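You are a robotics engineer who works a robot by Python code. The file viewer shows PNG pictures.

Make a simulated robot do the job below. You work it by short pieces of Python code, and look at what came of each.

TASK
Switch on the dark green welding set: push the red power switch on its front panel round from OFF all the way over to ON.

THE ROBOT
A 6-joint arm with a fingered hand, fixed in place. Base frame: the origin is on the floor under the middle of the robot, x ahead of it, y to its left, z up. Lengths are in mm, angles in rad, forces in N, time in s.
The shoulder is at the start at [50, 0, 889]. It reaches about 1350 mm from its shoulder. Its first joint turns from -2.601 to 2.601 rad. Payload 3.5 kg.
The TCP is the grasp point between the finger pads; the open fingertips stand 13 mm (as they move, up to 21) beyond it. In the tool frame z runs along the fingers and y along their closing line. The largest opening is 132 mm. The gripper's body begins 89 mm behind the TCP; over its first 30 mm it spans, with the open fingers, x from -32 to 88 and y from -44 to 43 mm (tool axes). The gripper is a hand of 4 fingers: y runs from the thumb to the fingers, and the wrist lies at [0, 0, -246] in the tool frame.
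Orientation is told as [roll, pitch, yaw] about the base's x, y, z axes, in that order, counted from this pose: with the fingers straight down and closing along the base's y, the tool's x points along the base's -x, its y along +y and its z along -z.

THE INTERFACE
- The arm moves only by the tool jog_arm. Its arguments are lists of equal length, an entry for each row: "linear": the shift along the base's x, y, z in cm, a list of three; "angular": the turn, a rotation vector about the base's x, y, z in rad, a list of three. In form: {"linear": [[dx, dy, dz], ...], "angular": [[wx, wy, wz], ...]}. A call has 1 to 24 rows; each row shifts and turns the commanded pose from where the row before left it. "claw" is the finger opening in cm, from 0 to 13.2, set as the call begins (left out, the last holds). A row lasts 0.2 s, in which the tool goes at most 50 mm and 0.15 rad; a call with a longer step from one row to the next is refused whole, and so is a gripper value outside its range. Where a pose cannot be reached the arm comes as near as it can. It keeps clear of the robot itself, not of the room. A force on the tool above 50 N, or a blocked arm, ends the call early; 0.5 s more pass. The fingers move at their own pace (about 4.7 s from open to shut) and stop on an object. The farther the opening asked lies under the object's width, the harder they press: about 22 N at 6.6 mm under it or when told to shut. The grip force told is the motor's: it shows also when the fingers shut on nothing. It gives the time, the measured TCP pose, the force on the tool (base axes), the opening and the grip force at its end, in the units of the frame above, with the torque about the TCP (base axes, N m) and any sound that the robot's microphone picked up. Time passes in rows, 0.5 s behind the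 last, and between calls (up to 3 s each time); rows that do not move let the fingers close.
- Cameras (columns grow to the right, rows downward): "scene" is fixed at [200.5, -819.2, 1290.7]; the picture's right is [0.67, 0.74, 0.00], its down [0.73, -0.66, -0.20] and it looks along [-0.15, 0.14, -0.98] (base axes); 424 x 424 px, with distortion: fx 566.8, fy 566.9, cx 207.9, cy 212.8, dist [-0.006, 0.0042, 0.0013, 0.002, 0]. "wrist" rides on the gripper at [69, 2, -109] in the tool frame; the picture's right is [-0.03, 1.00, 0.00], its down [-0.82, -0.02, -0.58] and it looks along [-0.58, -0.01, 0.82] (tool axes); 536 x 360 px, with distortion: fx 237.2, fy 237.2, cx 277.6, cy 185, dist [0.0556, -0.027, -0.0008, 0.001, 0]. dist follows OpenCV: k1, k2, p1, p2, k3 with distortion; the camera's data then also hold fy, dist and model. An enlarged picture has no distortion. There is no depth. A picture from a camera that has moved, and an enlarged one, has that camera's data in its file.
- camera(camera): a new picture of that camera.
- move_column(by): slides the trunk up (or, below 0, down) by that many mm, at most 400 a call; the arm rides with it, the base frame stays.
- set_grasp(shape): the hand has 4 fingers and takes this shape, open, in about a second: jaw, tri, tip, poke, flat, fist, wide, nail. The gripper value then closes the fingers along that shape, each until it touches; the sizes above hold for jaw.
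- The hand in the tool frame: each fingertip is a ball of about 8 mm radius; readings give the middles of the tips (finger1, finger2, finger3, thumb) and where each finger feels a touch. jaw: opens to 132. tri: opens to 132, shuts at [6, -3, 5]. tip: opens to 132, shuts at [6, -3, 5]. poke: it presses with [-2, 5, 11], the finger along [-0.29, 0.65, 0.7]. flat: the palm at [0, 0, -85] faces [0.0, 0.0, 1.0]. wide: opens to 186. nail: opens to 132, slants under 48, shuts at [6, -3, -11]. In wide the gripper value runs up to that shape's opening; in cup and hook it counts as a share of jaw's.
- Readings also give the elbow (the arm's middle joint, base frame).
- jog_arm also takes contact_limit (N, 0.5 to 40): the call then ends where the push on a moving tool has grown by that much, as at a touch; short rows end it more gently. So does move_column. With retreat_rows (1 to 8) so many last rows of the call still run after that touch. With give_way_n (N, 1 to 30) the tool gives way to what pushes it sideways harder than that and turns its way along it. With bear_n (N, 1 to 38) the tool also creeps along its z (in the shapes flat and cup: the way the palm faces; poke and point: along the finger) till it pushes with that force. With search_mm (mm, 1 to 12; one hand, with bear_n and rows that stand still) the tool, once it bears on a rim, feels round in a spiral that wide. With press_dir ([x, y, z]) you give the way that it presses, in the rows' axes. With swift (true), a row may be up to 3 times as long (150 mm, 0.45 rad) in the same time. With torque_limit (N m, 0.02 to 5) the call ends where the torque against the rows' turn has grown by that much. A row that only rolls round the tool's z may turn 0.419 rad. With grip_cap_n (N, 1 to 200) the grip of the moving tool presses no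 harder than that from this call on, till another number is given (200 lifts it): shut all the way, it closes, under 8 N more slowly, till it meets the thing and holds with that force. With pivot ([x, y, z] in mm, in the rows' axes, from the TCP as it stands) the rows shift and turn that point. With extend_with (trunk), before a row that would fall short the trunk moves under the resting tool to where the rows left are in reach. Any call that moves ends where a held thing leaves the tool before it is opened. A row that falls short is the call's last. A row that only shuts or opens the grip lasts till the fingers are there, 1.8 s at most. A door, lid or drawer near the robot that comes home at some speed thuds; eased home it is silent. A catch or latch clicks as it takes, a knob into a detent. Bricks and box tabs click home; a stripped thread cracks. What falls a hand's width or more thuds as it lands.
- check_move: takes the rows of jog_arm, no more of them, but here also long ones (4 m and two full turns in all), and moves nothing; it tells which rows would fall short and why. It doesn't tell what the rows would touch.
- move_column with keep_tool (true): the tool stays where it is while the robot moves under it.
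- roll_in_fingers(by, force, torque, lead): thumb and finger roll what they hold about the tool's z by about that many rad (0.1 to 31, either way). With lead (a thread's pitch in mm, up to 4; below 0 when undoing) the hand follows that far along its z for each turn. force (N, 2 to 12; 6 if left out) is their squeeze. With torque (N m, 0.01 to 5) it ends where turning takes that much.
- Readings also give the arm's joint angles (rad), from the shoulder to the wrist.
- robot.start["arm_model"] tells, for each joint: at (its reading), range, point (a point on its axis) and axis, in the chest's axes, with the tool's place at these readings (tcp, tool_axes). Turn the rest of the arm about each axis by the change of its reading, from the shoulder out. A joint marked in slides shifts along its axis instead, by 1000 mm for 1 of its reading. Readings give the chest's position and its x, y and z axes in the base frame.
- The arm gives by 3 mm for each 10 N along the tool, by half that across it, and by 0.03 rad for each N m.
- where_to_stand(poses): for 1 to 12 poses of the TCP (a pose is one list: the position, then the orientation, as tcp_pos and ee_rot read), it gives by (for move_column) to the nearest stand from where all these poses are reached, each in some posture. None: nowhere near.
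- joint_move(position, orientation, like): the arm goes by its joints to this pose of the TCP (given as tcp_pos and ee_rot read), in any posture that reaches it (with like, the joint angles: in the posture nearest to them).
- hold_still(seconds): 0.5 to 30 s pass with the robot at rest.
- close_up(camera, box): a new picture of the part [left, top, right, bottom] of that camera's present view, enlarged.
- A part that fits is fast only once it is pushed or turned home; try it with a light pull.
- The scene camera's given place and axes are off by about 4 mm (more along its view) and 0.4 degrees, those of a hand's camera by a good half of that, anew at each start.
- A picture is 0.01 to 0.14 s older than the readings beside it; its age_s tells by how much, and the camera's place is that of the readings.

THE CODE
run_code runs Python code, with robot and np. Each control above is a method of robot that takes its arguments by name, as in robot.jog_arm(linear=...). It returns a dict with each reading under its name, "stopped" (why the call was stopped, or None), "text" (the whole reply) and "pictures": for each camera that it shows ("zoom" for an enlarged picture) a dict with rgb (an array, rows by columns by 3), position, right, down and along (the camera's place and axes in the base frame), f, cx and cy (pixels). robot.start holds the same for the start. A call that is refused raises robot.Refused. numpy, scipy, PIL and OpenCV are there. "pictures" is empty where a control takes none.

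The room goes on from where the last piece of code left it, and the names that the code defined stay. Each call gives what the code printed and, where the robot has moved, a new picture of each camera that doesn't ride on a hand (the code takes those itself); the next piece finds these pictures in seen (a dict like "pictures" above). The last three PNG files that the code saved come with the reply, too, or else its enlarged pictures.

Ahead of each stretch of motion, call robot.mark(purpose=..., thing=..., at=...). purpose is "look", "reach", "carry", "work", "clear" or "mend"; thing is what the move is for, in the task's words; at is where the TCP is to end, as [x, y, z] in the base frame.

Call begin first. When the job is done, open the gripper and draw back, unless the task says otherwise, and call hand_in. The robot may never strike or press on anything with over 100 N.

Request:
begin()

```text
The code runs in /workdir/runs/start0.
time: 0.0
tcp_pos: [-77.7, -703.5, 642.4]
ee_rot: [0.0, -0.001, -0.001]
ft_force: [0.1, 0.2, 0.1]
moment: [0.02, 0.01, -0.05]
finger_gap: 131.9
grip_force: 0.1
shape: jaw
fingertips: [[18.3, 74.1, 4.8], [-18.0, 73.7, 5.0], [-18.2, -73.6, 5.9], [17.0, -74.4, 4.6]]
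joint angles: [1.749, 0.0, 0.08, 0.155, 0.0, -1.571, 2.964]
elbow: [-61.0, -606.2, 890.8]
trunk travel left (down, up): [-554.0, 416.0]
chest position: [-1.0, -0.4, 888.8]
chest axes: [[1.0, -0.0004, 0.0], [0.0004, 1.0, 0.0], [0.0, 0.0, 1.0]]
at 0 s; pictures: scene
```

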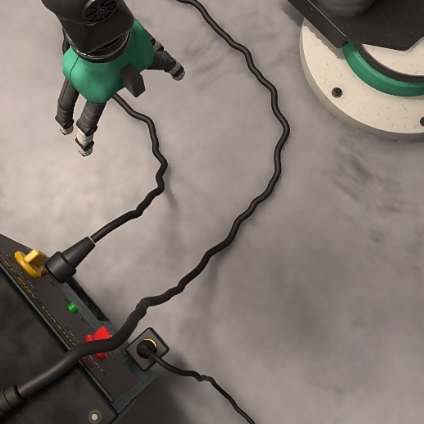

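```python
from PIL import Image
print(robot.start.keys())
print(robot.start['arm_model'])
s=robot.camera(camera='scene')['pictures']['scene']
print({k:v for k,v in s.items() if k!='rgb'})
w=robot.camera(camera='wrist')['pictures']['wrist']
print({k:v for k,v in w.items() if k!='rgb'})
Image.fromarray(w['rgb']).resize((1072,720),Image.LANCZOS).save('w.png')
Image.fromarray(s['rgb']).resize((1060,1060),Image.LANCZOS).save('s.png')
z=robot.close_up(camera='scene',box=[0,220,200,420])['pictures']['zoom']
print({k:v for k,v in z.items() if k!='rgb'}, z['rgb'].shape)
Image.fromarray(z['rgb']).save('z.png')
```

```text
dict_keys(['stopped', 'text', 'time', 'tcp_pos', 'ee_rot', 'ft_force', 'moment', 'finger_gap', 'grip_force', 'shape', 'fingertips', 'joint angles', 'elbow', 'trunk travel left (down, up)', 'chest position', 'chest axes', 'pictures', 'arm_model'])
{'at': [1.74899, 0.00017, 0.08029, 0.15499, 0.00017, -1.5708, 2.96339], 'range': [[-2.56563, 2.56563], [0.0, 0.0], [0.0, 0.31416], [0.0, 0.31416], [-2.86234, 2.86234], [-2.00713, 2.00713], [-3.00197, 3.00197]], 'point': [[50.0, 0.0, -110.0], [50.0, 0.0, 0.0], [-28.1, -433.4, 0.0], [-59.1, -605.6, 0.0], [-59.1, -605.6, 0.0], [-76.8, -704.1, 0.0], [-76.8, -704.1, -65.0]], 'axis': [[0.0, 0.0, -1.0], [0.0, 0.0, 0.0], [-0.1773, -0.9842, 0.0], [-0.1773, -0.9842, 0.0], [-0.1773, -0.9842, 0.0], [-0.9842, 0.1773, -0.0001], [0.0001, -0.0001, -1.0]], 'slides': [False, False, True, True, False, False, False], 'tcp': [-76.8, -704.1, -246.3], 'tool_axes': [[-1.0, 0.0001, -0.0001], [0.0001, 1.0, -0.0001], [0.0001, -0.0001, -1.0]]}
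{'position': array([ 200.5, -819.2, 1290.7]), 'right': array([0.6703, 0.7421, 0.    ]), 'down': array([ 0.7268, -0.6565, -0.2019]), 'along': array([-0.1498,  0.1353, -0.9794]), 'f': 566.8, 'cx': 207.9, 'cy': 212.8, 'fy': 566.9, 'dist': array([-0.006 ,  0.0042,  0.0013,  0.002 ,  0.    ]), 'model': 'radial', 'age_s': 0.038}
{'position': array([-147.6, -702.5,  751.3]), 'right': array([2.510e-02, 9.997e-01, 1.000e-04]), 'down': array([ 0.8156, -0.0206,  0.5783]), 'along': array([ 0.5781, -0.0144, -0.8158]), 'f': 237.2, 'cx': 277.6, 'cy': 185.0, 'fy': 237.2, 'dist': array([ 0.0556, -0.027 , -0.0008,  0.001 ,  0.    ]), 'model': 'radial', 'age_s': 0.026}
{'position': array([ 200.5, -819.2, 1290.7]), 'right': array([0.6703, 0.7421, 0.    ]), 'down': array([ 0.7268, -0.6565, -0.2019]), 'along': array([-0.1498,  0.1353, -0.9794]), 'f': 1197.5, 'cx': 440.5, 'cy': -14.6, 'age_s': 0.038} (424, 424, 3)
at 0 s; pictures: w.png, s.png, z.png
```

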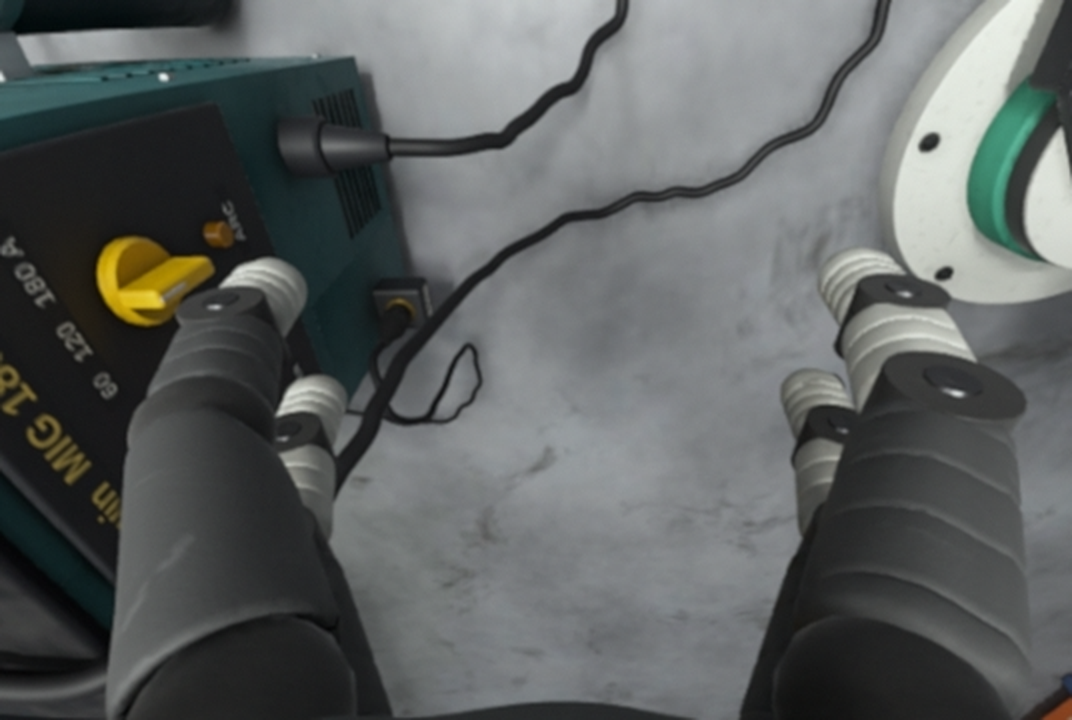

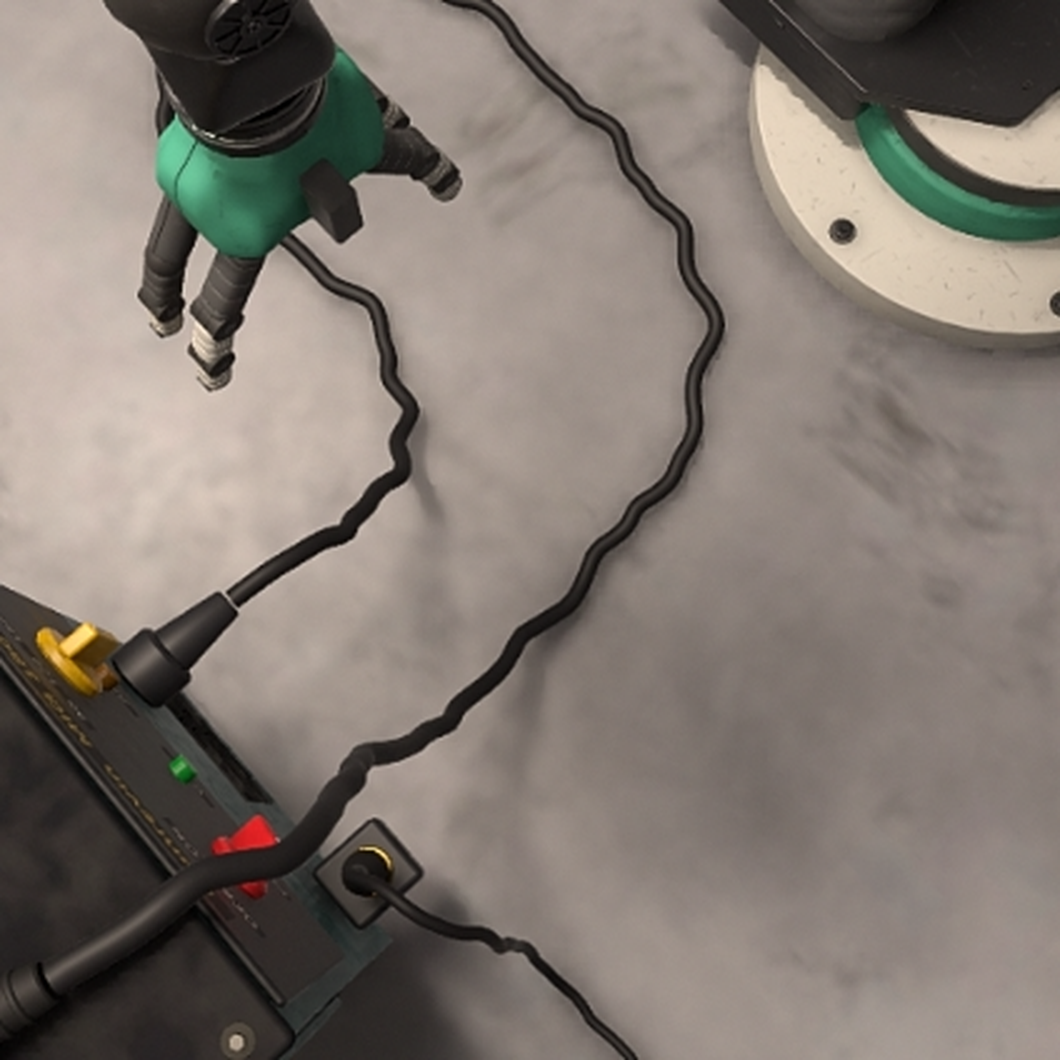

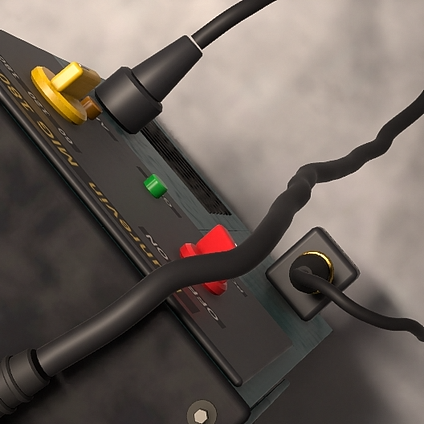

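```python
def zoom(cam,box,name,size=1000):
    z=robot.close_up(camera=cam,box=box)['pictures']['zoom']
    im=Image.fromarray(z['rgb']); k=size/max(im.size)
    im.resize((round(im.size[0]*k),round(im.size[1]*k)),Image.LANCZOS).save(name)
    z['k']=k
    print(name,z['rgb'].shape,z['f'],z['cx'],z['cy'],k)
    return z
z1=zoom('scene',[60,300,135,375],'z1.png')
z2=zoom('scene',[0,230,90,320],'z2.png')
z3=zoom('wrist',[0,30,240,300],'z3.png')
```

```text
z1.png (424, 424, 3) 3190.6 834.5 -490.1 2.358490566037736
z2.png (424, 424, 3) 2657.9 977.6 -79.8 2.358490566037736
z3.png (357, 536, 3) 318.2 374.6 204.6 1.8656716417910448
at 0 s; pictures: z1.png, z2.png, z3.png
```

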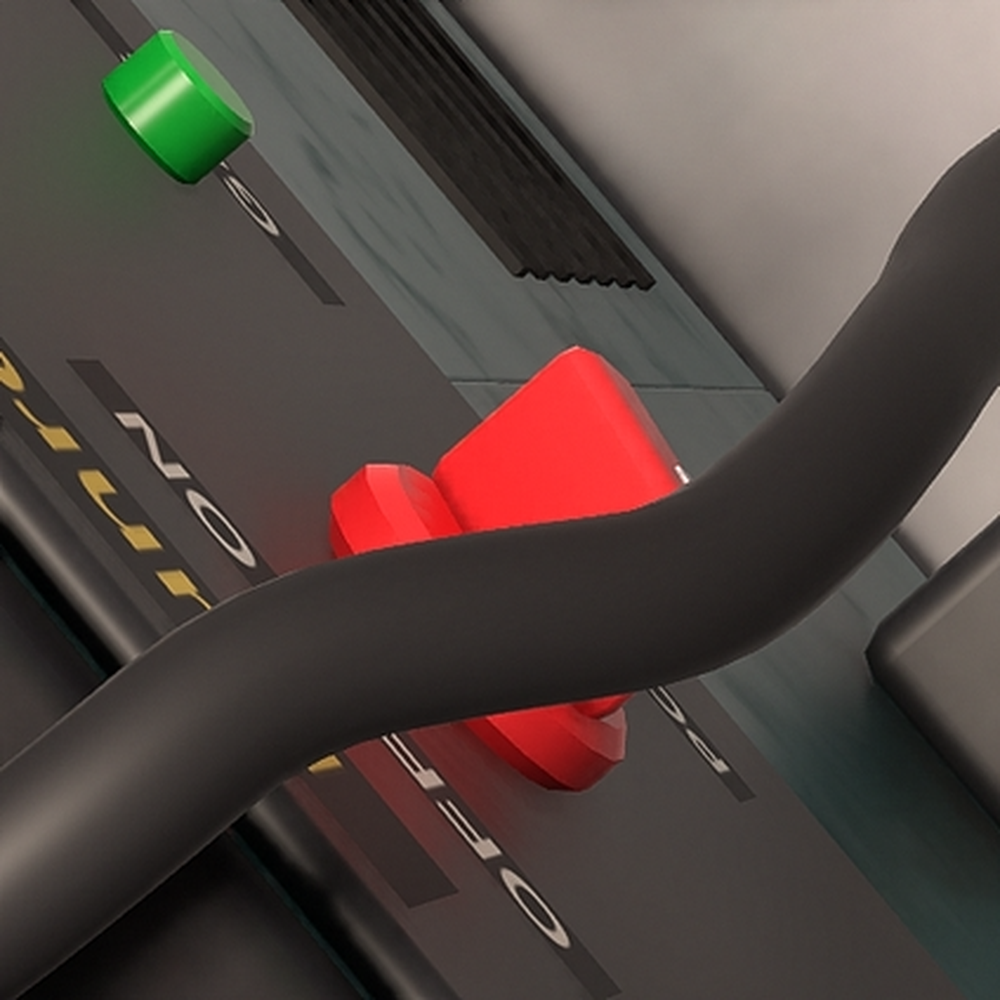

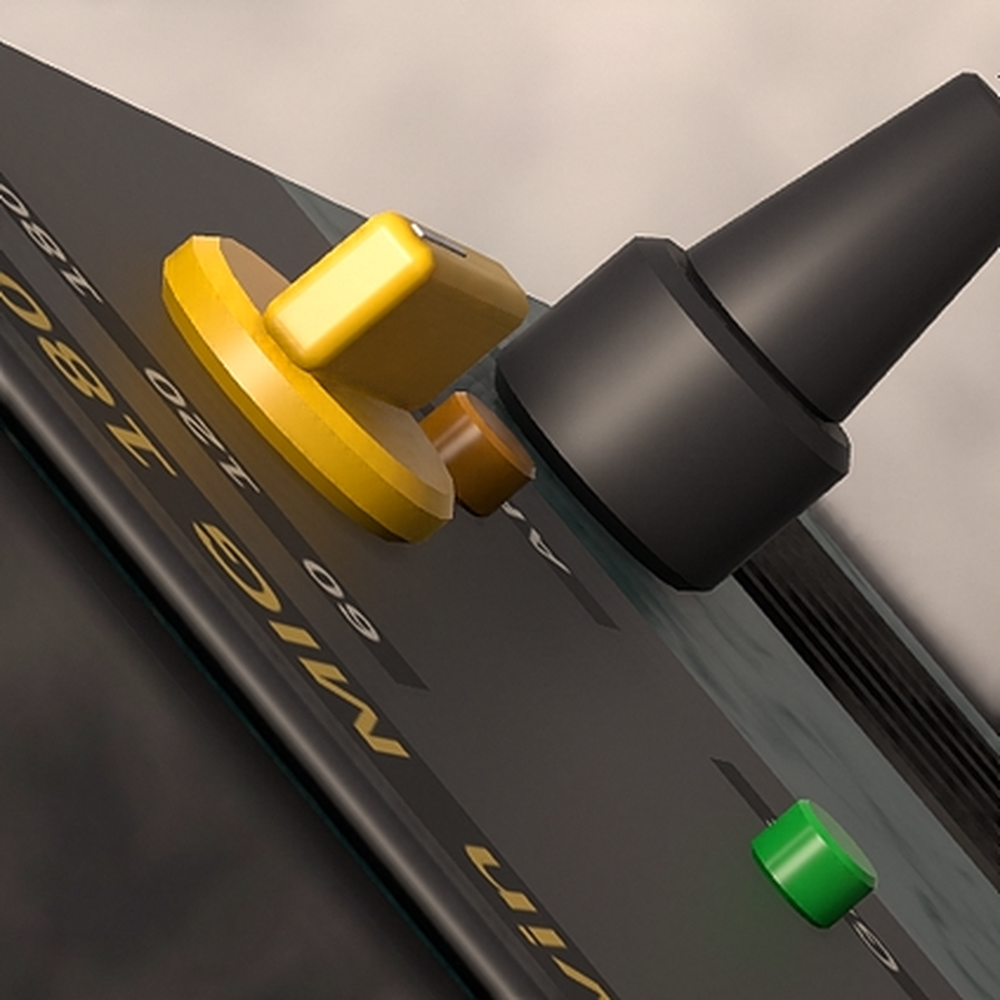

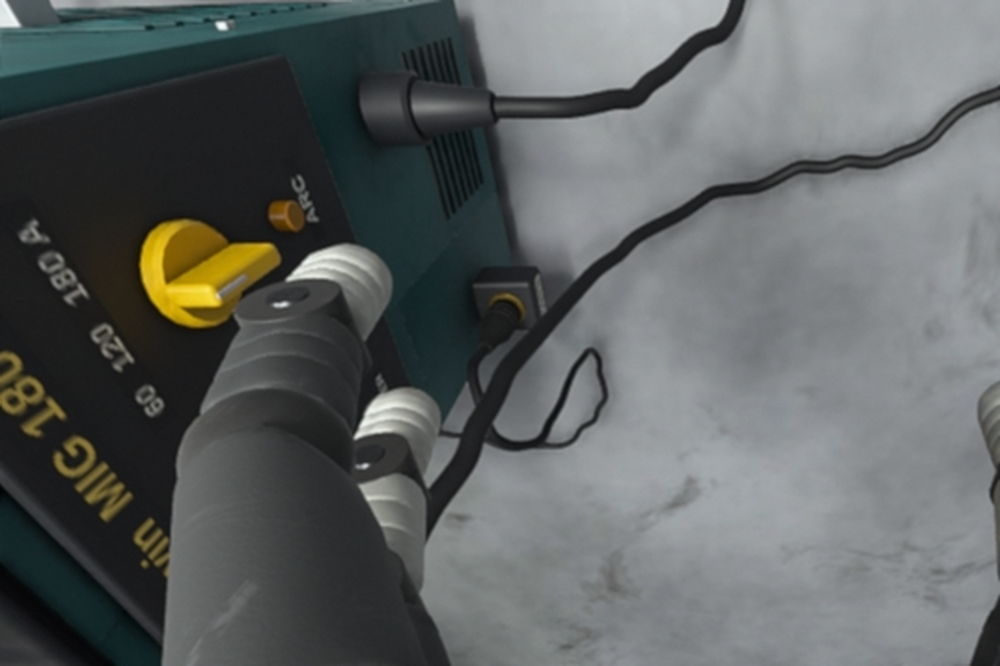

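```python
import cv2
def ray(p,u,v):
    k=p.get('k',1)
    u=(u+0.5)/k-0.5; v=(v+0.5)/k-0.5
    K=np.array([[p['f'],0,p['cx']],[0,p.get('fy',p['f']),p['cy']],[0,0,1.]])
    x,y=cv2.undistortPoints(np.array([[[u,v]]],float),K,np.array(p.get('dist',np.zeros(5)),float))[0,0]
    d=x*np.array(p['right'])+y*np.array(p['down'])+np.array(p['along'])
    return np.array(p['position'],float),d/np.linalg.norm(d)
def tri(*rs):
    A=np.zeros((3,3));b=np.zeros(3)
    for o,d in rs:
        M=np.eye(3)-np.outer(d,d);A+=M;b+=M@o
    X=np.linalg.solve(A,b)
    return X,[float(np.linalg.norm(np.cross(X-o,d))) for o,d in rs]
def proj(p,X):
    X=np.atleast_2d(X).astype(float)-p['position']
    c=np.stack([X@p['right'],X@p['down'],X@p['along']],1)
    K=np.array([[p['f'],0,p['cx']],[0,p.get('fy',p['f']),p['cy']],[0,0,1.]])
    uv=cv2.projectPoints(c,np.zeros(3),np.zeros(3),K,np.array(p.get('dist',np.zeros(5)),float))[0][:,0]
    return (uv+0.5)*p.get('k',1)-0.5
np.set_printoptions(precision=3,suppress=True)
pairs={'arc top':((497,432),(298,216)),'yellow mark':((418,230),(221,292)),'plug tip':((990,95),(493,107)),'60':((342,600),(150,401)),'120':((198,428),(113,348)),'panel corner':((276,177),(286,56)),'MIG I':((288,640),(65,466))}
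for n,(a,b) in pairs.items(): print(n,tri(ray(z2,*a),ray(z3,*b)))
z4=zoom('wrist',[140,90,290,270],'z4.png')
z5=zoom('scene',[0,280,180,424],'z5.png')
z6=zoom('wrist',[0,200,160,360],'z6.png')
```

```text
arc top (array([ -34.85 , -942.401,  413.716]), [3.9557099604590227, 3.9557099604590666])
yellow mark (array([ -34.797, -920.439,  513.222]), [2.9209389465022175, 2.9209389465021287])
plug tip (array([ -64.231, -866.414,  262.925]), [5.813079062969874, 5.813079062969975])
60 (array([   2.794, -950.897,  543.016]), [2.8069355468686257, 2.806935546868799])
120 (array([ -24.689, -951.047,  542.793]), [2.8192832226093256, 2.8192832226092412])
panel corner (array([-108.245, -954.905,  344.168]), [1.5880508704826242, 1.5880508704826322])
MIG I (array([   8.794, -954.687,  579.666]), [1.41567306521636, 1.415673065216336])
z4.png (357, 536, 3) 474.6 391.4 188.2 1.8656716417910448
z5.png (424, 424, 3) 1330.1 489.3 -84.4 2.358490566037736
z6.png (357, 536, 3) 530.4 624.6 -33.2 1.8656716417910448
at 0 s; pictures: z4.png, z5.png, z6.png
```

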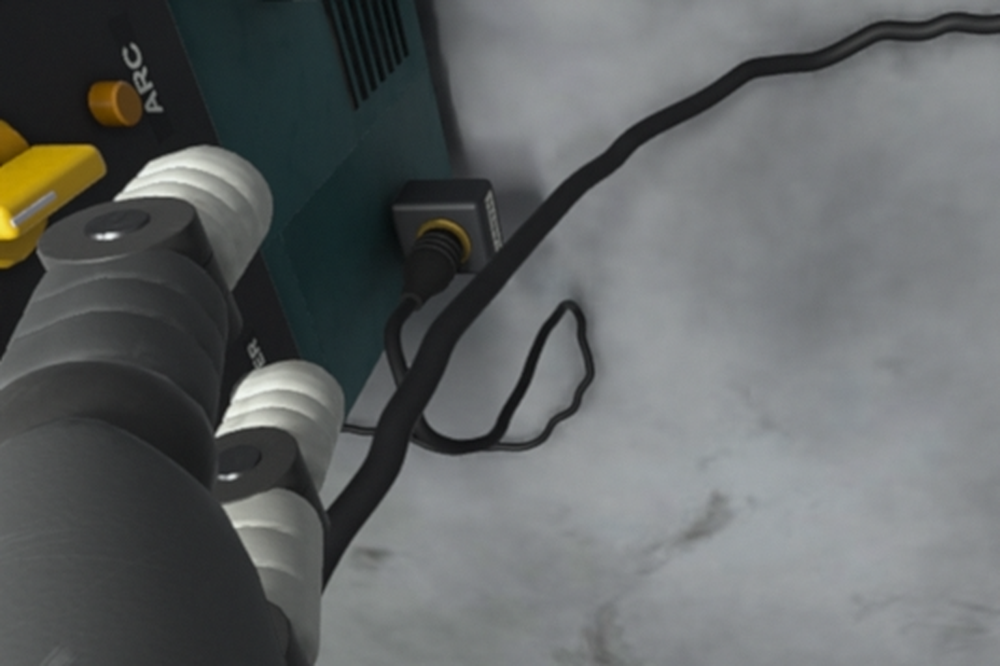

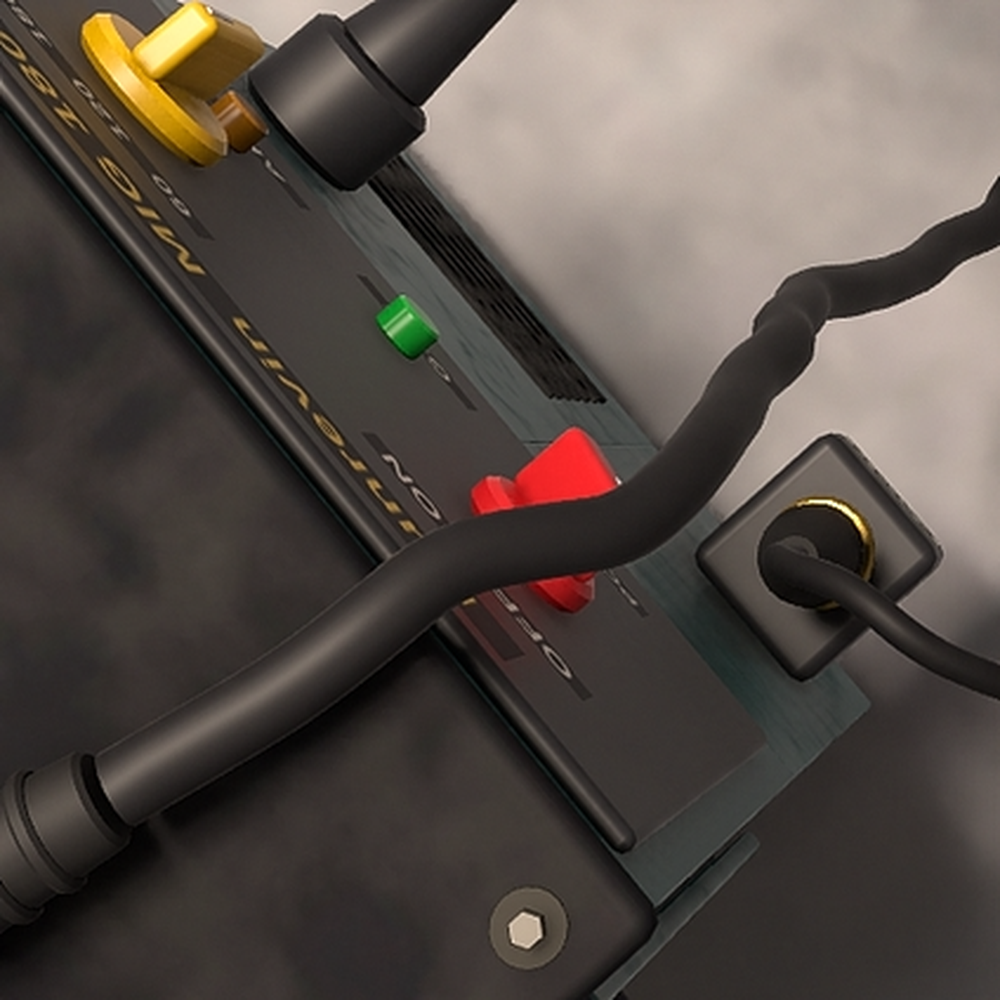

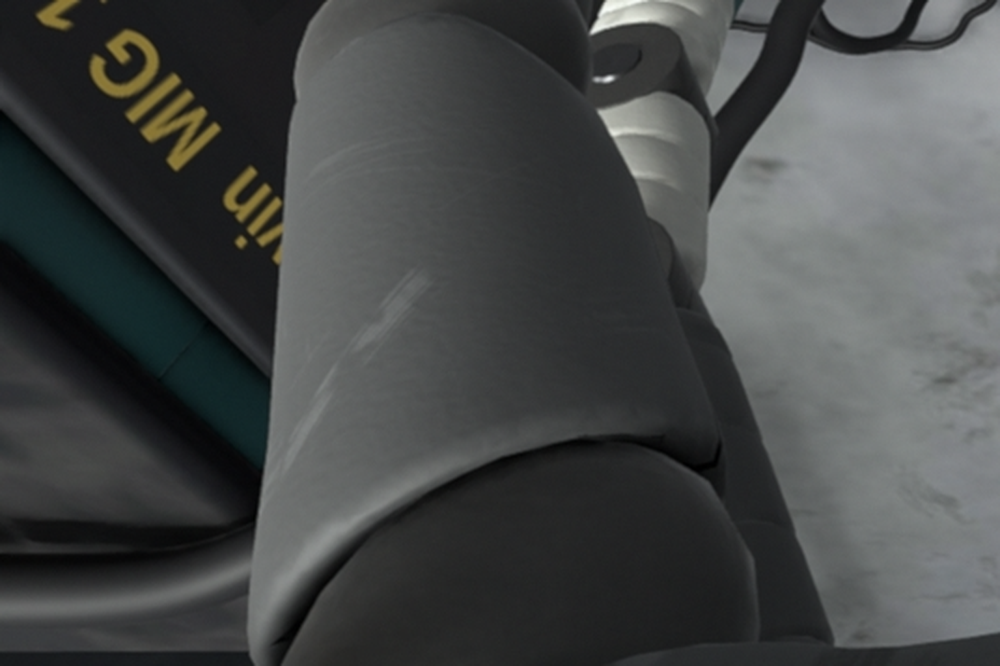

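```python
def hit(r,p0,n):
    o,d=r; return o+d*((np.array(p0)-o)@n)/(d@n)
Z=np.array([0,0,1.])
a=hit(ray(z2,276,177),[0,0,344],Z); b=hit(ray(z5,766,745),[0,0,344],Z); c=hit(ray(z1,452,382),[0,0,344],Z)
print(a,c,b,np.degrees(np.arctan2(*(b-a)[[1,0]])))
ex=(b-a)/np.linalg.norm(b-a); n=np.cross(Z,ex); print(ex,n)
P0=np.array([-10,-952,543.])
for nm,uv in {'ON':(185,487),'OFF':(475,835),'P':(708,752),'G':(255,210),'green base':(145,135)}.items(): print(nm,hit(ray(z1,*uv),P0,n))
for nm,uv,h in [('disc a',(366,465),8),('disc b',(624,765),8),('disc a0',(331,500),0),('disc b0',(580,791),0),('bar end',(580,348),33),('mark',(681,472),33),('bar base',(433,473),9)]: print(nm,hit(ray(z1,*uv),P0+n*h,n))
for nm,uv,h in [('disc a',(192,237),8),('disc b',(450,520),8),('mark',(418,230),33),('bar low end',(520,290),33)]: print(nm,hit(ray(z2,*uv),P0+n*h,n))
# cable
sc=[(110,790),(250,715),(350,650),(420,582),(500,548),(600,530),(660,500),(710,450),(745,385),(785,335),(810,295),(870,283),(920,262),(970,225)]
s['k']=2.5
sc2=[(450,720),(500,670),(525,633),(570,605),(600,550),(640,505),(680,470),(695,390),(715,325),(690,270),(680,220),(610,125)]
rs=[ray(z5,*p) for p in sc]+[ray(s,*p) for p in sc2]
wc=[(335,555),(375,485),(400,420),(425,375),(445,330),(490,280),(540,222),(580,180),(612,160),(635,133),(700,102),(748,68),(820,60),(880,30),(950,22)]
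for p in wc:
    r=ray(z4,*p);res=[]
    for i in range(len(rs)-1):
        for t in np.linspace(0,1,10,endpoint=False):
            d=rs[i][1]*(1-t)+rs[i+1][1]*t; d/=np.linalg.norm(d)
            X,e=tri(r,(rs[i][0],d)); res.append((e[0],i+t,X))
    loc=[res[j] for j in range(1,len(res)-1) if res[j][0]<res[j-1][0] and res[j][0]<res[j+1][0] and res[j][0]<6]
    print(p,[(round(e,1),round(i,1),X.round()) for e,i,X in loc])
```

```text
[-109.582 -956.012  344.   ] [  73.942 -956.847  344.   ] [ 187.496 -959.436  344.   ] -0.6603312435273592
[ 1.    -0.012  0.   ] [ 0.012  1.    -0.   ]
ON [  91.161 -953.166  545.096]
OFF [ 134.847 -953.669  542.63 ]
P [ 133.113 -953.649  399.249]
G [  51.456 -952.708  403.067]
green base [  41.2   -952.59   429.858]
disc a [  96.005 -945.221  505.28 ]
disc b [ 135.951 -945.682  499.723]
disc a0 [  93.834 -953.197  486.675]
disc b0 [ 133.423 -953.653  481.728]
bar end [ 102.815 -920.298  514.45 ]
mark [ 119.154 -920.486  515.473]
bar base [  98.267 -944.247  482.071]
disc a [ -54.115 -943.491  516.659]
disc b [  -9.093 -944.01   501.817]
mark [ -28.373 -918.786  541.51 ]
bar low end [ -24.871 -918.826  505.281]
(335, 555) [(0.0, np.float64(9.1), array([ 119., -867.,  510.]))]
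(375, 485) [(0.2, np.float64(9.9), array([ 113., -860.,  477.]))]
(400, 420) [(0.3, np.float64(10.0), array([ 109., -861.,  438.]))]
(425, 375) [(0.1, np.float64(10.3), array([ 108., -858.,  406.]))]
(445, 330) [(0.3, np.float64(10.5), array([ 106., -857.,  370.]))]
(490, 280) [(0.2, np.float64(11.3), array([ 107., -846.,  317.]))]
(540, 222) [(0.3, np.float64(12.4), array([ 105., -828.,  250.]))]
(580, 180) [(0.1, np.float64(13.5), array([ 103., -811.,  192.]))]
(612, 160) [(1.1, np.float64(14.2), array([ 102., -794.,  160.]))]
(635, 133) [(1.3, np.float64(14.5), array([  98., -778.,  124.]))]
(700, 102) [(0.6, np.float64(15.4), array([  89., -731.,   85.]))]
(748, 68) [(0.2, np.float64(16.2), array([  80., -694.,   33.]))]
(820, 60) [(0.6, np.float64(17.4), array([  78., -634.,   23.]))]
(880, 30) [(0.8, np.float64(18.2), array([  63., -584.,   -4.]))]
(950, 22) [(0.8, np.float64(19.3), array([  58., -525.,   -4.]))]
at 0 s; pictures: none, as the robot has not moved
```

```python
robot.mark(purpose='reach',thing='red power switch',at=[95,-930,490])
r=robot.set_grasp(shape='poke'); print(r['text'])
w1=robot.camera(camera='wrist')['pictures']['wrist']; w1['k']=2
Image.fromarray(w1['rgb']).resize((1072,720),Image.LANCZOS).save('w.png')
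z7=zoom('scene',[30,0,200,170],'z7.png')
z8=zoom('wrist',[70,140,190,260],'z8.png')
```

```text
time: 1.6
tcp_pos: [-77.3, -703.5, 642.4]
ee_rot: [0.0, -0.001, -0.001]
ft_force: [-0.3, 0.6, -0.1]
moment: [-0.01, 0.03, 0.01]
finger_gap: 0.0
grip_force: 0.0
shape: poke
fingertips: [[18.3, 10.6, -28.0], [-18.2, 7.3, -30.5], [-17.7, -7.4, -29.9], [0.9, 0.0, 3.7]]
joint angles: [1.749, 0.0, 0.08, 0.155, 0.0, -1.571, 2.964]
elbow: [-61.0, -606.2, 890.8]
trunk travel left (down, up): [-554.0, 416.0]
chest position: [-1.0, -0.4, 888.8]
chest axes: [[1.0, 0.0, 0.0], [0.0, 1.0, 0.0], [0.0, 0.0, 1.0]]
z7.png (424, 424, 3) 1406.1 443.4 530.1 2.358490566037736
z8.png (357, 536, 3) 713.4 703.4 133.9 1.8656716417910448
at 2 s; pictures: scene, w.png, z7.png, z8.png
```

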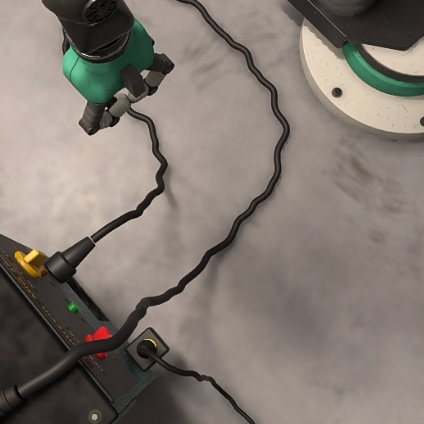

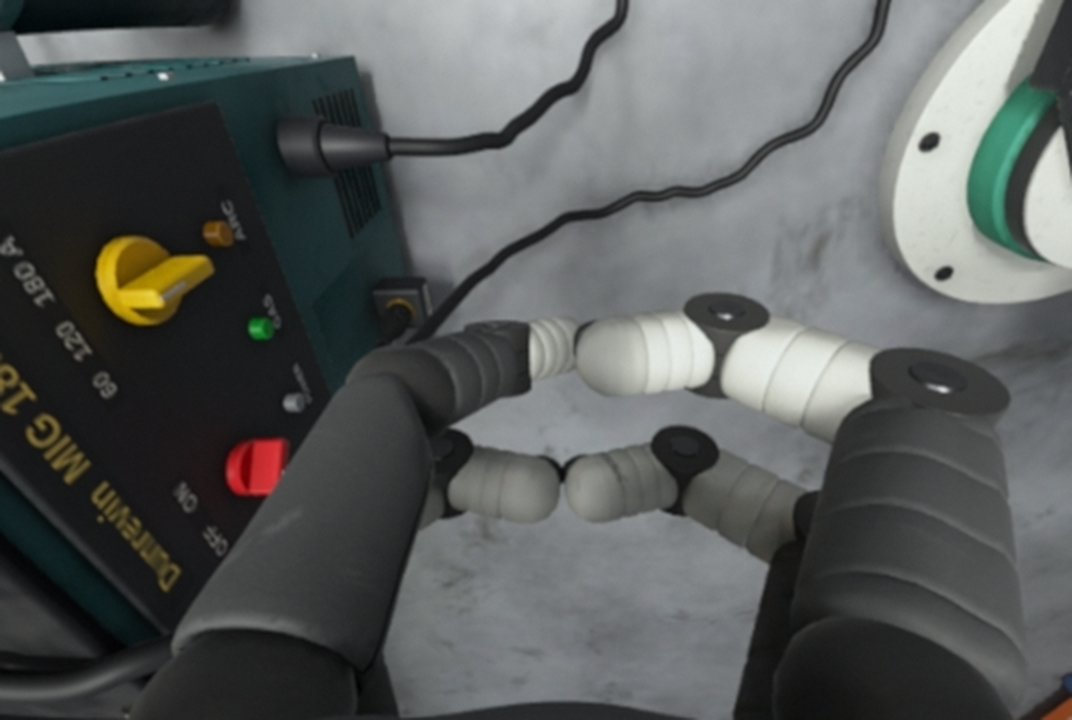

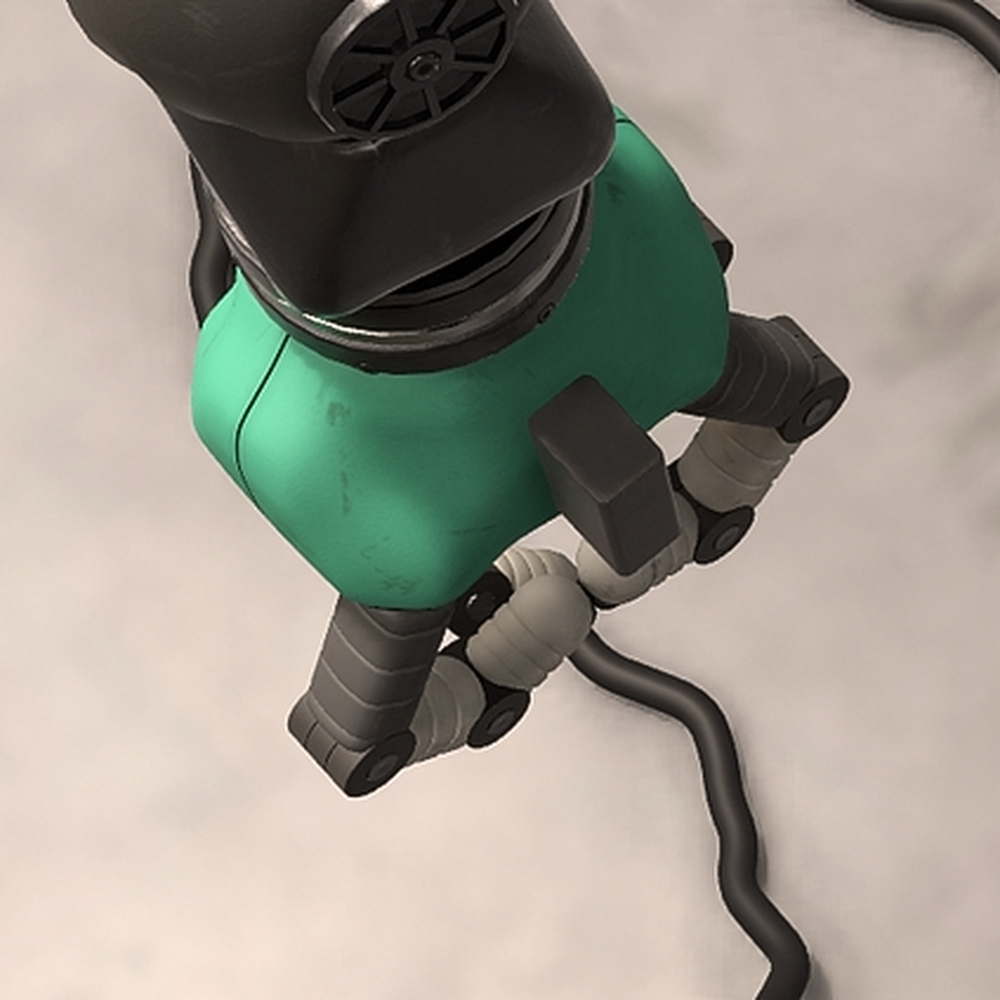

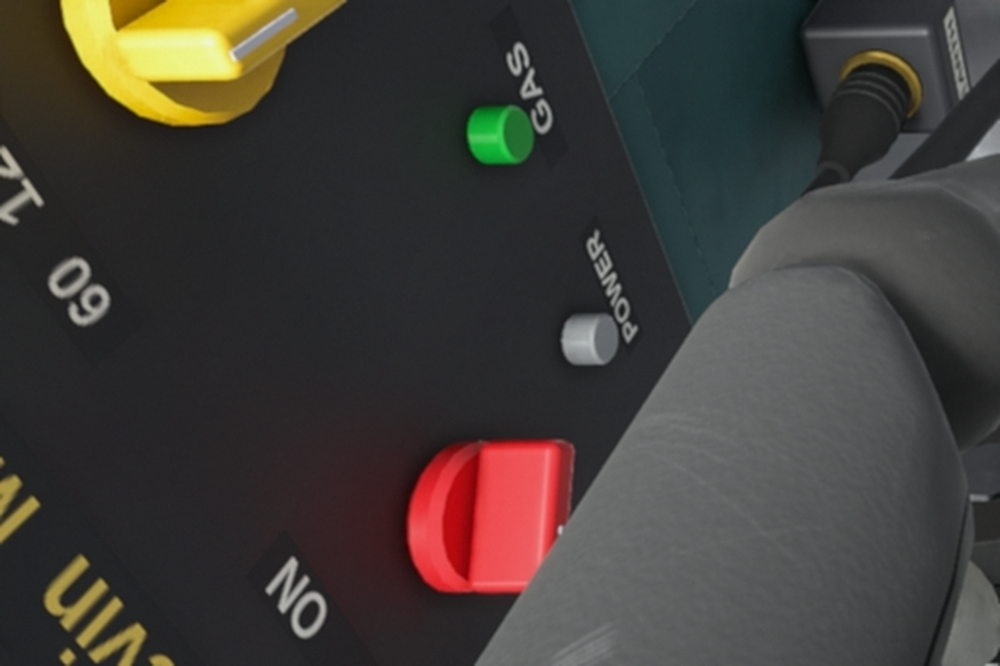

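```python
z9=zoom('wrist',[80,215,170,275],'z9.png')
z10=zoom('wrist',[30,100,150,180],'z10.png')
z11=zoom('wrist',[0,220,180,360],'z11.png')
for nm,a,b in [('ON',(185,487),(298,598)),('O of ON',(225,532),(310,615)),('P',(708,752),(628,333)),('G',(255,210),(542,120)),('green top',(210,83),(517,134)),('mark',(681,472),(561,530)),('bar end',(578,350),(558,443)),('bar base',(433,473),(482,443))]:
    print(nm,tri(ray(z1,*a),ray(z8,*b)))
```

```text
z9.png (357, 536, 3) 1427.8 1169.0 -177.3 1.8656716417910448
z10.png (357, 536, 3) 1075.4 1099.6 378.4 1.8656716417910448
z11.png (357, 536, 3) 604.3 711.6 -87.6 1.8656716417910448
ON (array([  93.109, -950.596,  543.357]), [3.5338868714373866, 3.533886871437441])
O of ON (array([  99.005, -950.376,  543.53 ]), [3.5358421374940674, 3.5358421374937477])
P (array([ 134.923, -950.866,  391.881]), [4.4946063107579235, 4.494606310757565])
G (array([  51.646, -951.426,  389.366]), [4.070945262899858, 4.070945262899928])
green top (array([  41.481, -942.307,  415.831]), [3.912560218362947, 3.912560218363208])
mark (array([ 119.539, -919.16 ,  498.101]), [4.1627806423071325, 4.162780642307333])
bar end (array([ 101.28 , -920.912,  482.823]), [4.434775544805858, 4.434775544805792])
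bar base (array([ 100.595, -940.896,  483.208]), [3.77958746595549, 3.779587465955666])
at 2 s; pictures: z9.png, z10.png, z11.png
```

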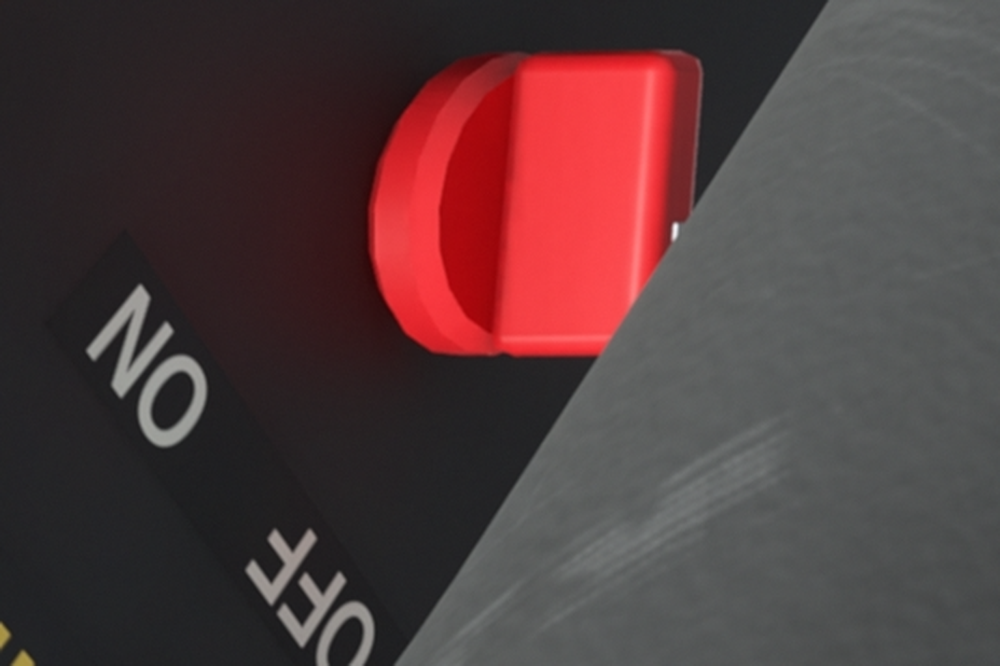

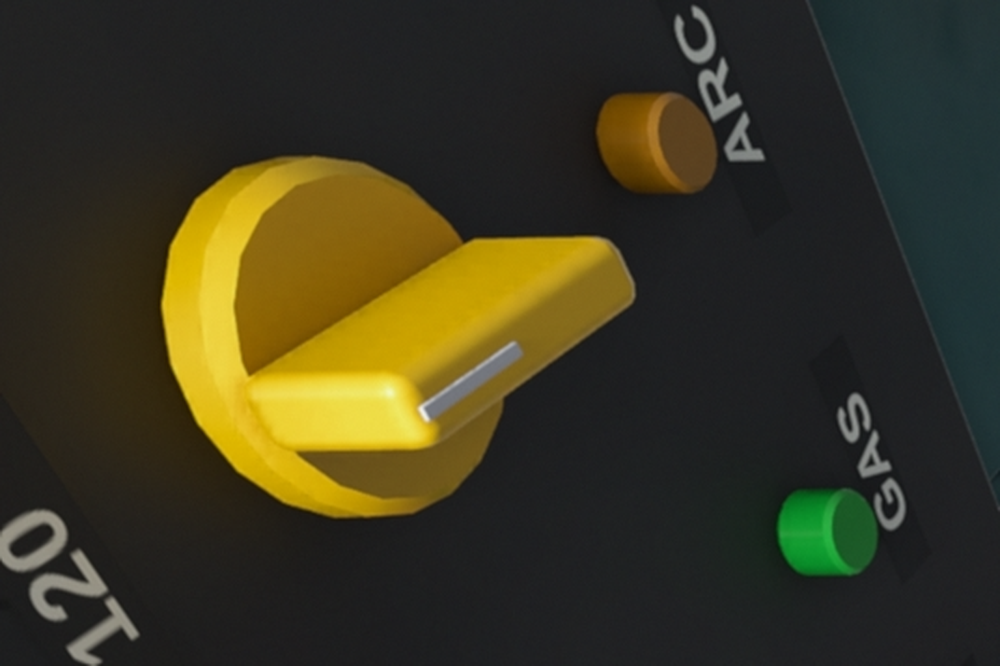

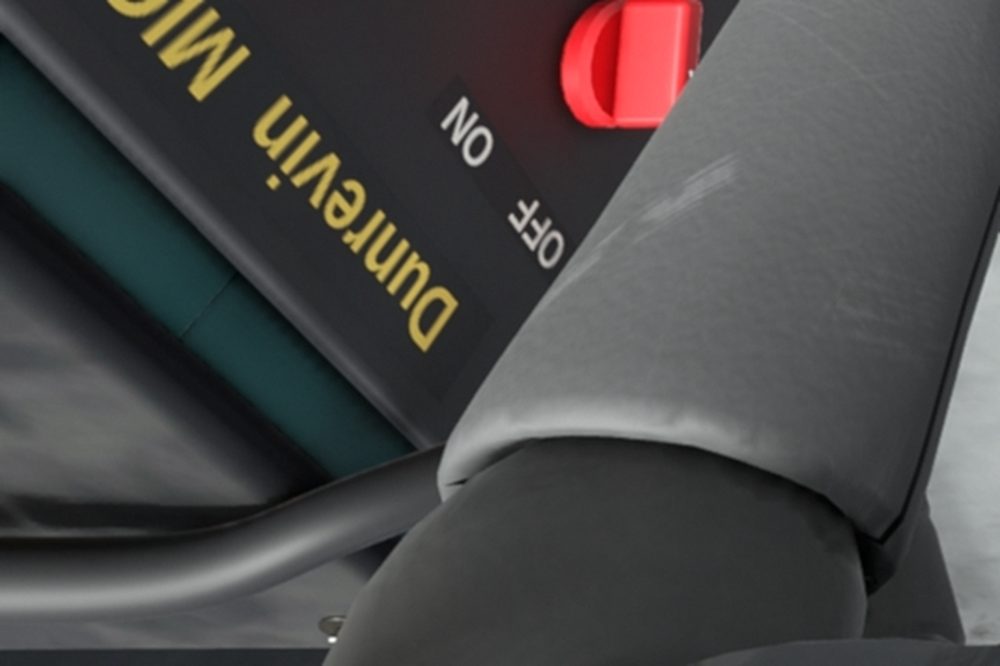

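```python
n=np.array([0,1.,0]); P0=np.array([0,-951.,0])
for nm,uv,h in [('bar base low',(517,62),10),('bar base up',(496,340),10),('bar top low',(668,58),31),('bar top low far',(701,62),32),('mark',(676,224),32)]: print(nm,hit(ray(z9,*uv),P0+n*h,n))
def circ(P):
    A=np.c_[2*P[:,0],2*P[:,2],np.ones(len(P))];b=P[:,0]**2+P[:,2]**2
    q=np.linalg.lstsq(A,b,rcond=None)[0];return q[:2],np.sqrt(q[2]+q[0]**2+q[1]**2)
print('red disc',circ(np.array([hit(ray(z9,*uv),P0+n*2,n) for uv in [(465,57),(430,80),(388,143),(370,205),(370,255),(384,302),(405,335),(435,352)]])))
print('yel disc',circ(np.array([hit(ray(z10,*uv),P0+n*10,n) for uv in [(240,355),(235,300),(243,255),(265,210),(300,183),(340,174),(390,185),(430,208),(462,240),(350,488),(390,499),(435,494),(473,472),(500,425)]])))
for nm,uv,h in [('mark up',(424,414),32),('mark low',(518,348),32),('c1',(400,380),31),('c2',(432,444),31),('c3',(608,240),31),('c4',(634,296),31),('b1',(250,378),10),('b3',(468,241),10)]: print(nm,hit(ray(z10,*uv),P0+n*h,n))
for nm,uv in [('ON',(468,130)),('OFF',(537,232))]: print(nm,hit(ray(z11,*uv),P0,n))
print('lamp',hit(ray(z8,602,339),P0+n*9,n))
for p in [(0,578),(90,578),(170,575),(250,553),(330,520),(390,497),(435,480)]:
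    r=ray(z11,*p);res=[]
    for i in range(len(rs)-1):
        for t in np.linspace(0,1,10,endpoint=False):
            d=rs[i][1]*(1-t)+rs[i+1][1]*t; d/=np.linalg.norm(d)
            X,e=tri(r,(rs[i][0],d)); res.append((e[0],i+t,X))
    loc=[res[j] for j in range(1,len(res)-1) if res[j][0]<res[j-1][0] and res[j][0]<res[j+1][0] and res[j][0]<6]
    print(p,[(round(e,1),round(i,1),X.round()) for e,i,X in loc])
from scipy.spatial.transform import Rotation as Rot
R0=np.diag([-1.,1,-1])
def Rof(e): return Rot.from_euler('xyz',e).as_matrix()@R0
def eof(R): return Rot.from_matrix(R@R0.T).as_euler('xyz')
for e in [[-1.57,0,0.8],[-1.1,0,0.8],[1.2,0,-2.35]]:
    R=Rof(e); rv=Rot.from_matrix(R@R0.T).as_rotvec(); T=np.array([90,-928,490.])-R[:,2]*70
    print(e,R[:,2],robot.check_move(linear=[list((T-np.array([-77.3,-703.5,642.4]))/10)],angular=[list(rv)])['text'])
print(robot.check_move(linear=[[0,0,-3]]*6,angular=[[0,0,0]]*6)['text'])
```

```text
bar base low [ 106.508 -941.     479.686]
bar base up [ 133.672 -941.     505.954]
bar top low [ 106.667 -920.     479.279]
bar top low far [ 111.529 -919.     475.02 ]
mark [ 125.132 -919.     493.11 ]
red disc (array([123.773, 489.878]), np.float64(20.44911378867025))
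yel disc (array([-31.552, 490.23 ]), np.float64(22.60890165633933))
mark up [ -31.587 -919.     514.185]
mark low [ -31.667 -919.     494.331]
c1 [ -36.353 -920.     513.848]
c2 [ -27.264 -920.     514.319]
c3 [ -36.583 -920.     467.581]
c4 [ -27.662 -920.     467.583]
b1 [ -36.355 -941.     512.183]
b3 [ -36.905 -941.     467.454]
ON [  97.808 -951.     539.739]
OFF [ 143.805 -951.     540.38 ]
lamp [ 122.768 -942.     412.346]
(0, 578) [(0.1, np.float64(0.7), array([ 117., -996.,  645.]))]
(90, 578) [(0.4, np.float64(1.4), array([ 120., -978.,  644.]))]
(170, 575) [(0.3, np.float64(2.1), array([ 122., -963.,  643.]))]
(250, 553) [(0.2, np.float64(2.9), array([ 121., -949.,  639.]))]
(330, 520) [(0.3, np.float64(3.7), array([ 124., -937.,  631.]))]
(390, 497) [(0.1, np.float64(4.2), array([ 127., -930.,  625.]))]
(435, 480) [(0.5, np.float64(4.5), array([ 130., -925.,  620.]))]
[-1.57, 0, 0.8] [ 0.717 -0.697 -0.001] would fall short: row 1 (row 1: the arm can't take that pose from this posture; short by 259.0 mm and 1.71 rad; the last pose is in reach with the trunk moved by -400.0 mm; with extend_with the robot looks for a place from which the rows are in reach)
fingertips at the last pose, as now bent (base frame): [[8.0, -873.0, 480.0], [31.0, -846.0, 483.0], [31.0, -846.0, 499.0], [42.0, -883.0, 491.0]]
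[-1.1, 0, 0.8] [ 0.639 -0.621 -0.454] would fall short: row 1 (row 1: the arm can't take that pose from this posture; short by 248.0 mm and 1.326 rad; no clear posture reaches the last pose from here; with extend_with the robot looks for a place from which the rows are in reach)
fingertips at the last pose, as now bent (base frame): [[12.0, -877.0, 525.0], [36.0, -851.0, 529.0], [42.0, -856.0, 543.0], [48.0, -888.0, 520.0]]
[1.2, 0, -2.35] [ 0.663 -0.655 -0.362] would fall short: row 1 (row 1: joint 6 at its end (1 is at the shoulder); short by 248.0 mm and 2.461 rad; no clear posture reaches the last pose from here; with extend_with the robot looks for a place from which the rows are in reach)
fingertips at the last pose, as now bent (base frame): [[41.0, -854.0, 536.0], [14.0, -878.0, 534.0], [9.0, -874.0, 519.0], [47.0, -885.0, 514.0]]
would fall short: row 1, 2, 3, 4, 5, 6 (row 1: the arm can't take that pose from this posture; short by 30.0 mm and 0.0 rad; no clear posture reaches the last pose from here; with extend_with the robot looks for a place from which the rows are in reach)
fingertips at the last pose, as now bent (base frame): [[-95.0, -693.0, 491.0], [-59.0, -696.0, 493.0], [-59.0, -712.0, 493.0], [-78.0, -704.0, 459.0]]
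at 2 s; pictures: scene
```

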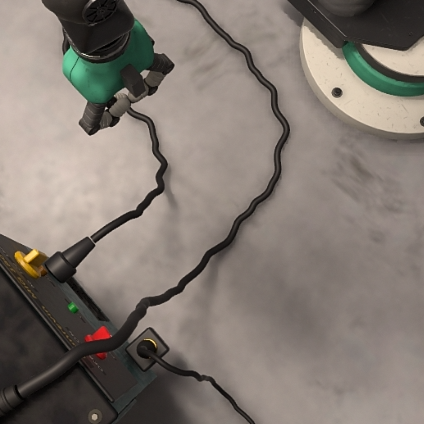

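```python
T0=np.array(r['tcp_pos']); Rc=Rof(r['ee_rot'])
tt=lambda X:(Rc.T@(X-T0)).round(1)
for nm,uv in [('kn3',(382,765)),('d3',(500,718)),('kn2',(820,408)),('d2',(725,537)),('b3',(430,612))]:
    print(nm,tt(hit(ray(z7,*uv),T0+[27,0,0],np.array([1.,0,0]))))
for nm,uv in [('tip3',(553,612)),('tip2',(612,565))]:
    print(nm,tt(hit(ray(z7,*uv),T0+[18,0,0],np.array([1.,0,0]))))
for nm,uv in [('blk top in',(558,398)),('blk top out',(630,477)),('blk low out',(655,555))]:
    print(nm,tt(hit(ray(z7,*uv),T0,np.array([0.,1,0]))), [tt(hit(ray(z7,*uv),T0+[x,0,0],np.array([1.,0,0]))) for x in (30,45,60)])
for nm,uv,x in [('kn1',(938,378),27),('d1',(725,313),26),('tip1',(612,355),18),('thumb kn',(395,390),18),('thumb d',(505,358),8),('thumb tip',(558,345),1)]:
    print(nm,tt(hit(ray(w1,*uv),T0-[x,0,0],np.array([1.,0,0]))))
print(proj(w1,T0+np.array(r['fingertips'])@Rc.T)); print(proj(z7,T0+np.array(r['fingertips'])@Rc.T)); print(proj(z7,w1['position']))
z12=zoom('wrist',[150,110,330,230],'z12.png')
```

```text
Traceback (most recent call last):
  File "code8", line 2, in <module>
    T0=np.array(r['tcp_pos']); Rc=Rof(r['ee_rot'])
                ~^^^^^^^^^^^
TypeError: tuple indices must be integers or slices, not str
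at 2 s; pictures: none, as the robot has not moved
```

```python
T0=np.array([-77.3,-703.5,642.4]); Rc=Rof([0,-0.001,-0.001]); FT=np.array([[18.3, 10.6, -28.0], [-18.2, 7.3, -30.5], [-17.7, -7.4, -29.9], [0.9, 0.0, 3.7]])
tt=lambda X:(Rc.T@(X-T0)).round(1)
for nm,uv in [('kn3',(382,765)),('d3',(500,718)),('kn2',(820,408)),('d2',(725,537)),('b3',(430,612))]:
    print(nm,tt(hit(ray(z7,*uv),T0+[27,0,0],np.array([1.,0,0]))))
for nm,uv in [('tip3',(553,612)),('tip2',(612,565))]:
    print(nm,tt(hit(ray(z7,*uv),T0+[18,0,0],np.array([1.,0,0]))))
for nm,uv in [('blk top in',(558,398)),('blk top out',(630,477)),('blk low out',(655,555))]:
    print(nm,tt(hit(ray(z7,*uv),T0,np.array([0.,1,0]))), [tt(hit(ray(z7,*uv),T0+[x,0,0],np.array([1.,0,0]))) for x in (30,45,60)])
for nm,uv,x in [('kn1',(938,378),27),('d1',(725,313),26),('tip1',(612,355),18),('thumb kn',(395,390),18),('thumb d',(505,358),8),('thumb tip',(558,345),1)]:
    print(nm,tt(hit(ray(w1,*uv),T0-[x,0,0],np.array([1.,0,0]))))
print(proj(w1,T0+FT@Rc.T)); print(proj(z7,T0+FT@Rc.T)); print(proj(z7,w1['position']))
z12=zoom('wrist',[150,110,330,230],'z12.png')
```

```text
kn3 [-27.1 -62.5 -38.4]
d3 [-27.1 -36.8 -18.4]
kn2 [-27.   50.2 -36.2]
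d2 [-27.   22.6 -16. ]
b3 [-27.1 -40.7 -79.1]
tip3 [-18.  -14.7 -21.1]
tip2 [-18.    0.8 -20.3]
blk top in [-19.3   0.  -97.5] [array([ -30.1,   -4.8, -120.5]), array([ -45.2,  -11.5, -152.4]), array([ -60.2,  -18.2, -184.3])]
blk top out [-38.8   0.  -96. ] [array([-30.1,   4.3, -75.8]), array([ -45.1,   -3. , -110.5]), array([ -60.2,  -10.2, -145.1])]
blk low out [-39.9   0.  -63.7] [array([-30. ,   4.8, -39.5]), array([-45.1,  -2.5, -76.4]), array([ -60.1,   -9.7, -113.2])]
kn1 [ 27.   55.2 -52.3]
d1 [ 26.   31.8 -29.5]
tip1 [ 18.   10.9 -30.8]
thumb kn [ 17.9 -29.2 -40.8]
thumb d [  8.  -12.4 -16.1]
thumb tip [1.  0.  0.3]
[[609.235 346.045]
 [590.411 479.787]
 [529.546 477.445]
 [557.861 338.727]]
[[527.19  393.806]
 [630.959 524.485]
 [573.519 570.3  ]
 [565.42  551.063]]
[[232.152  24.465]]
z12.png (357, 536, 3) 710.0 378.4 222.8 1.8656716417910448
at 2 s; pictures: z12.png
```

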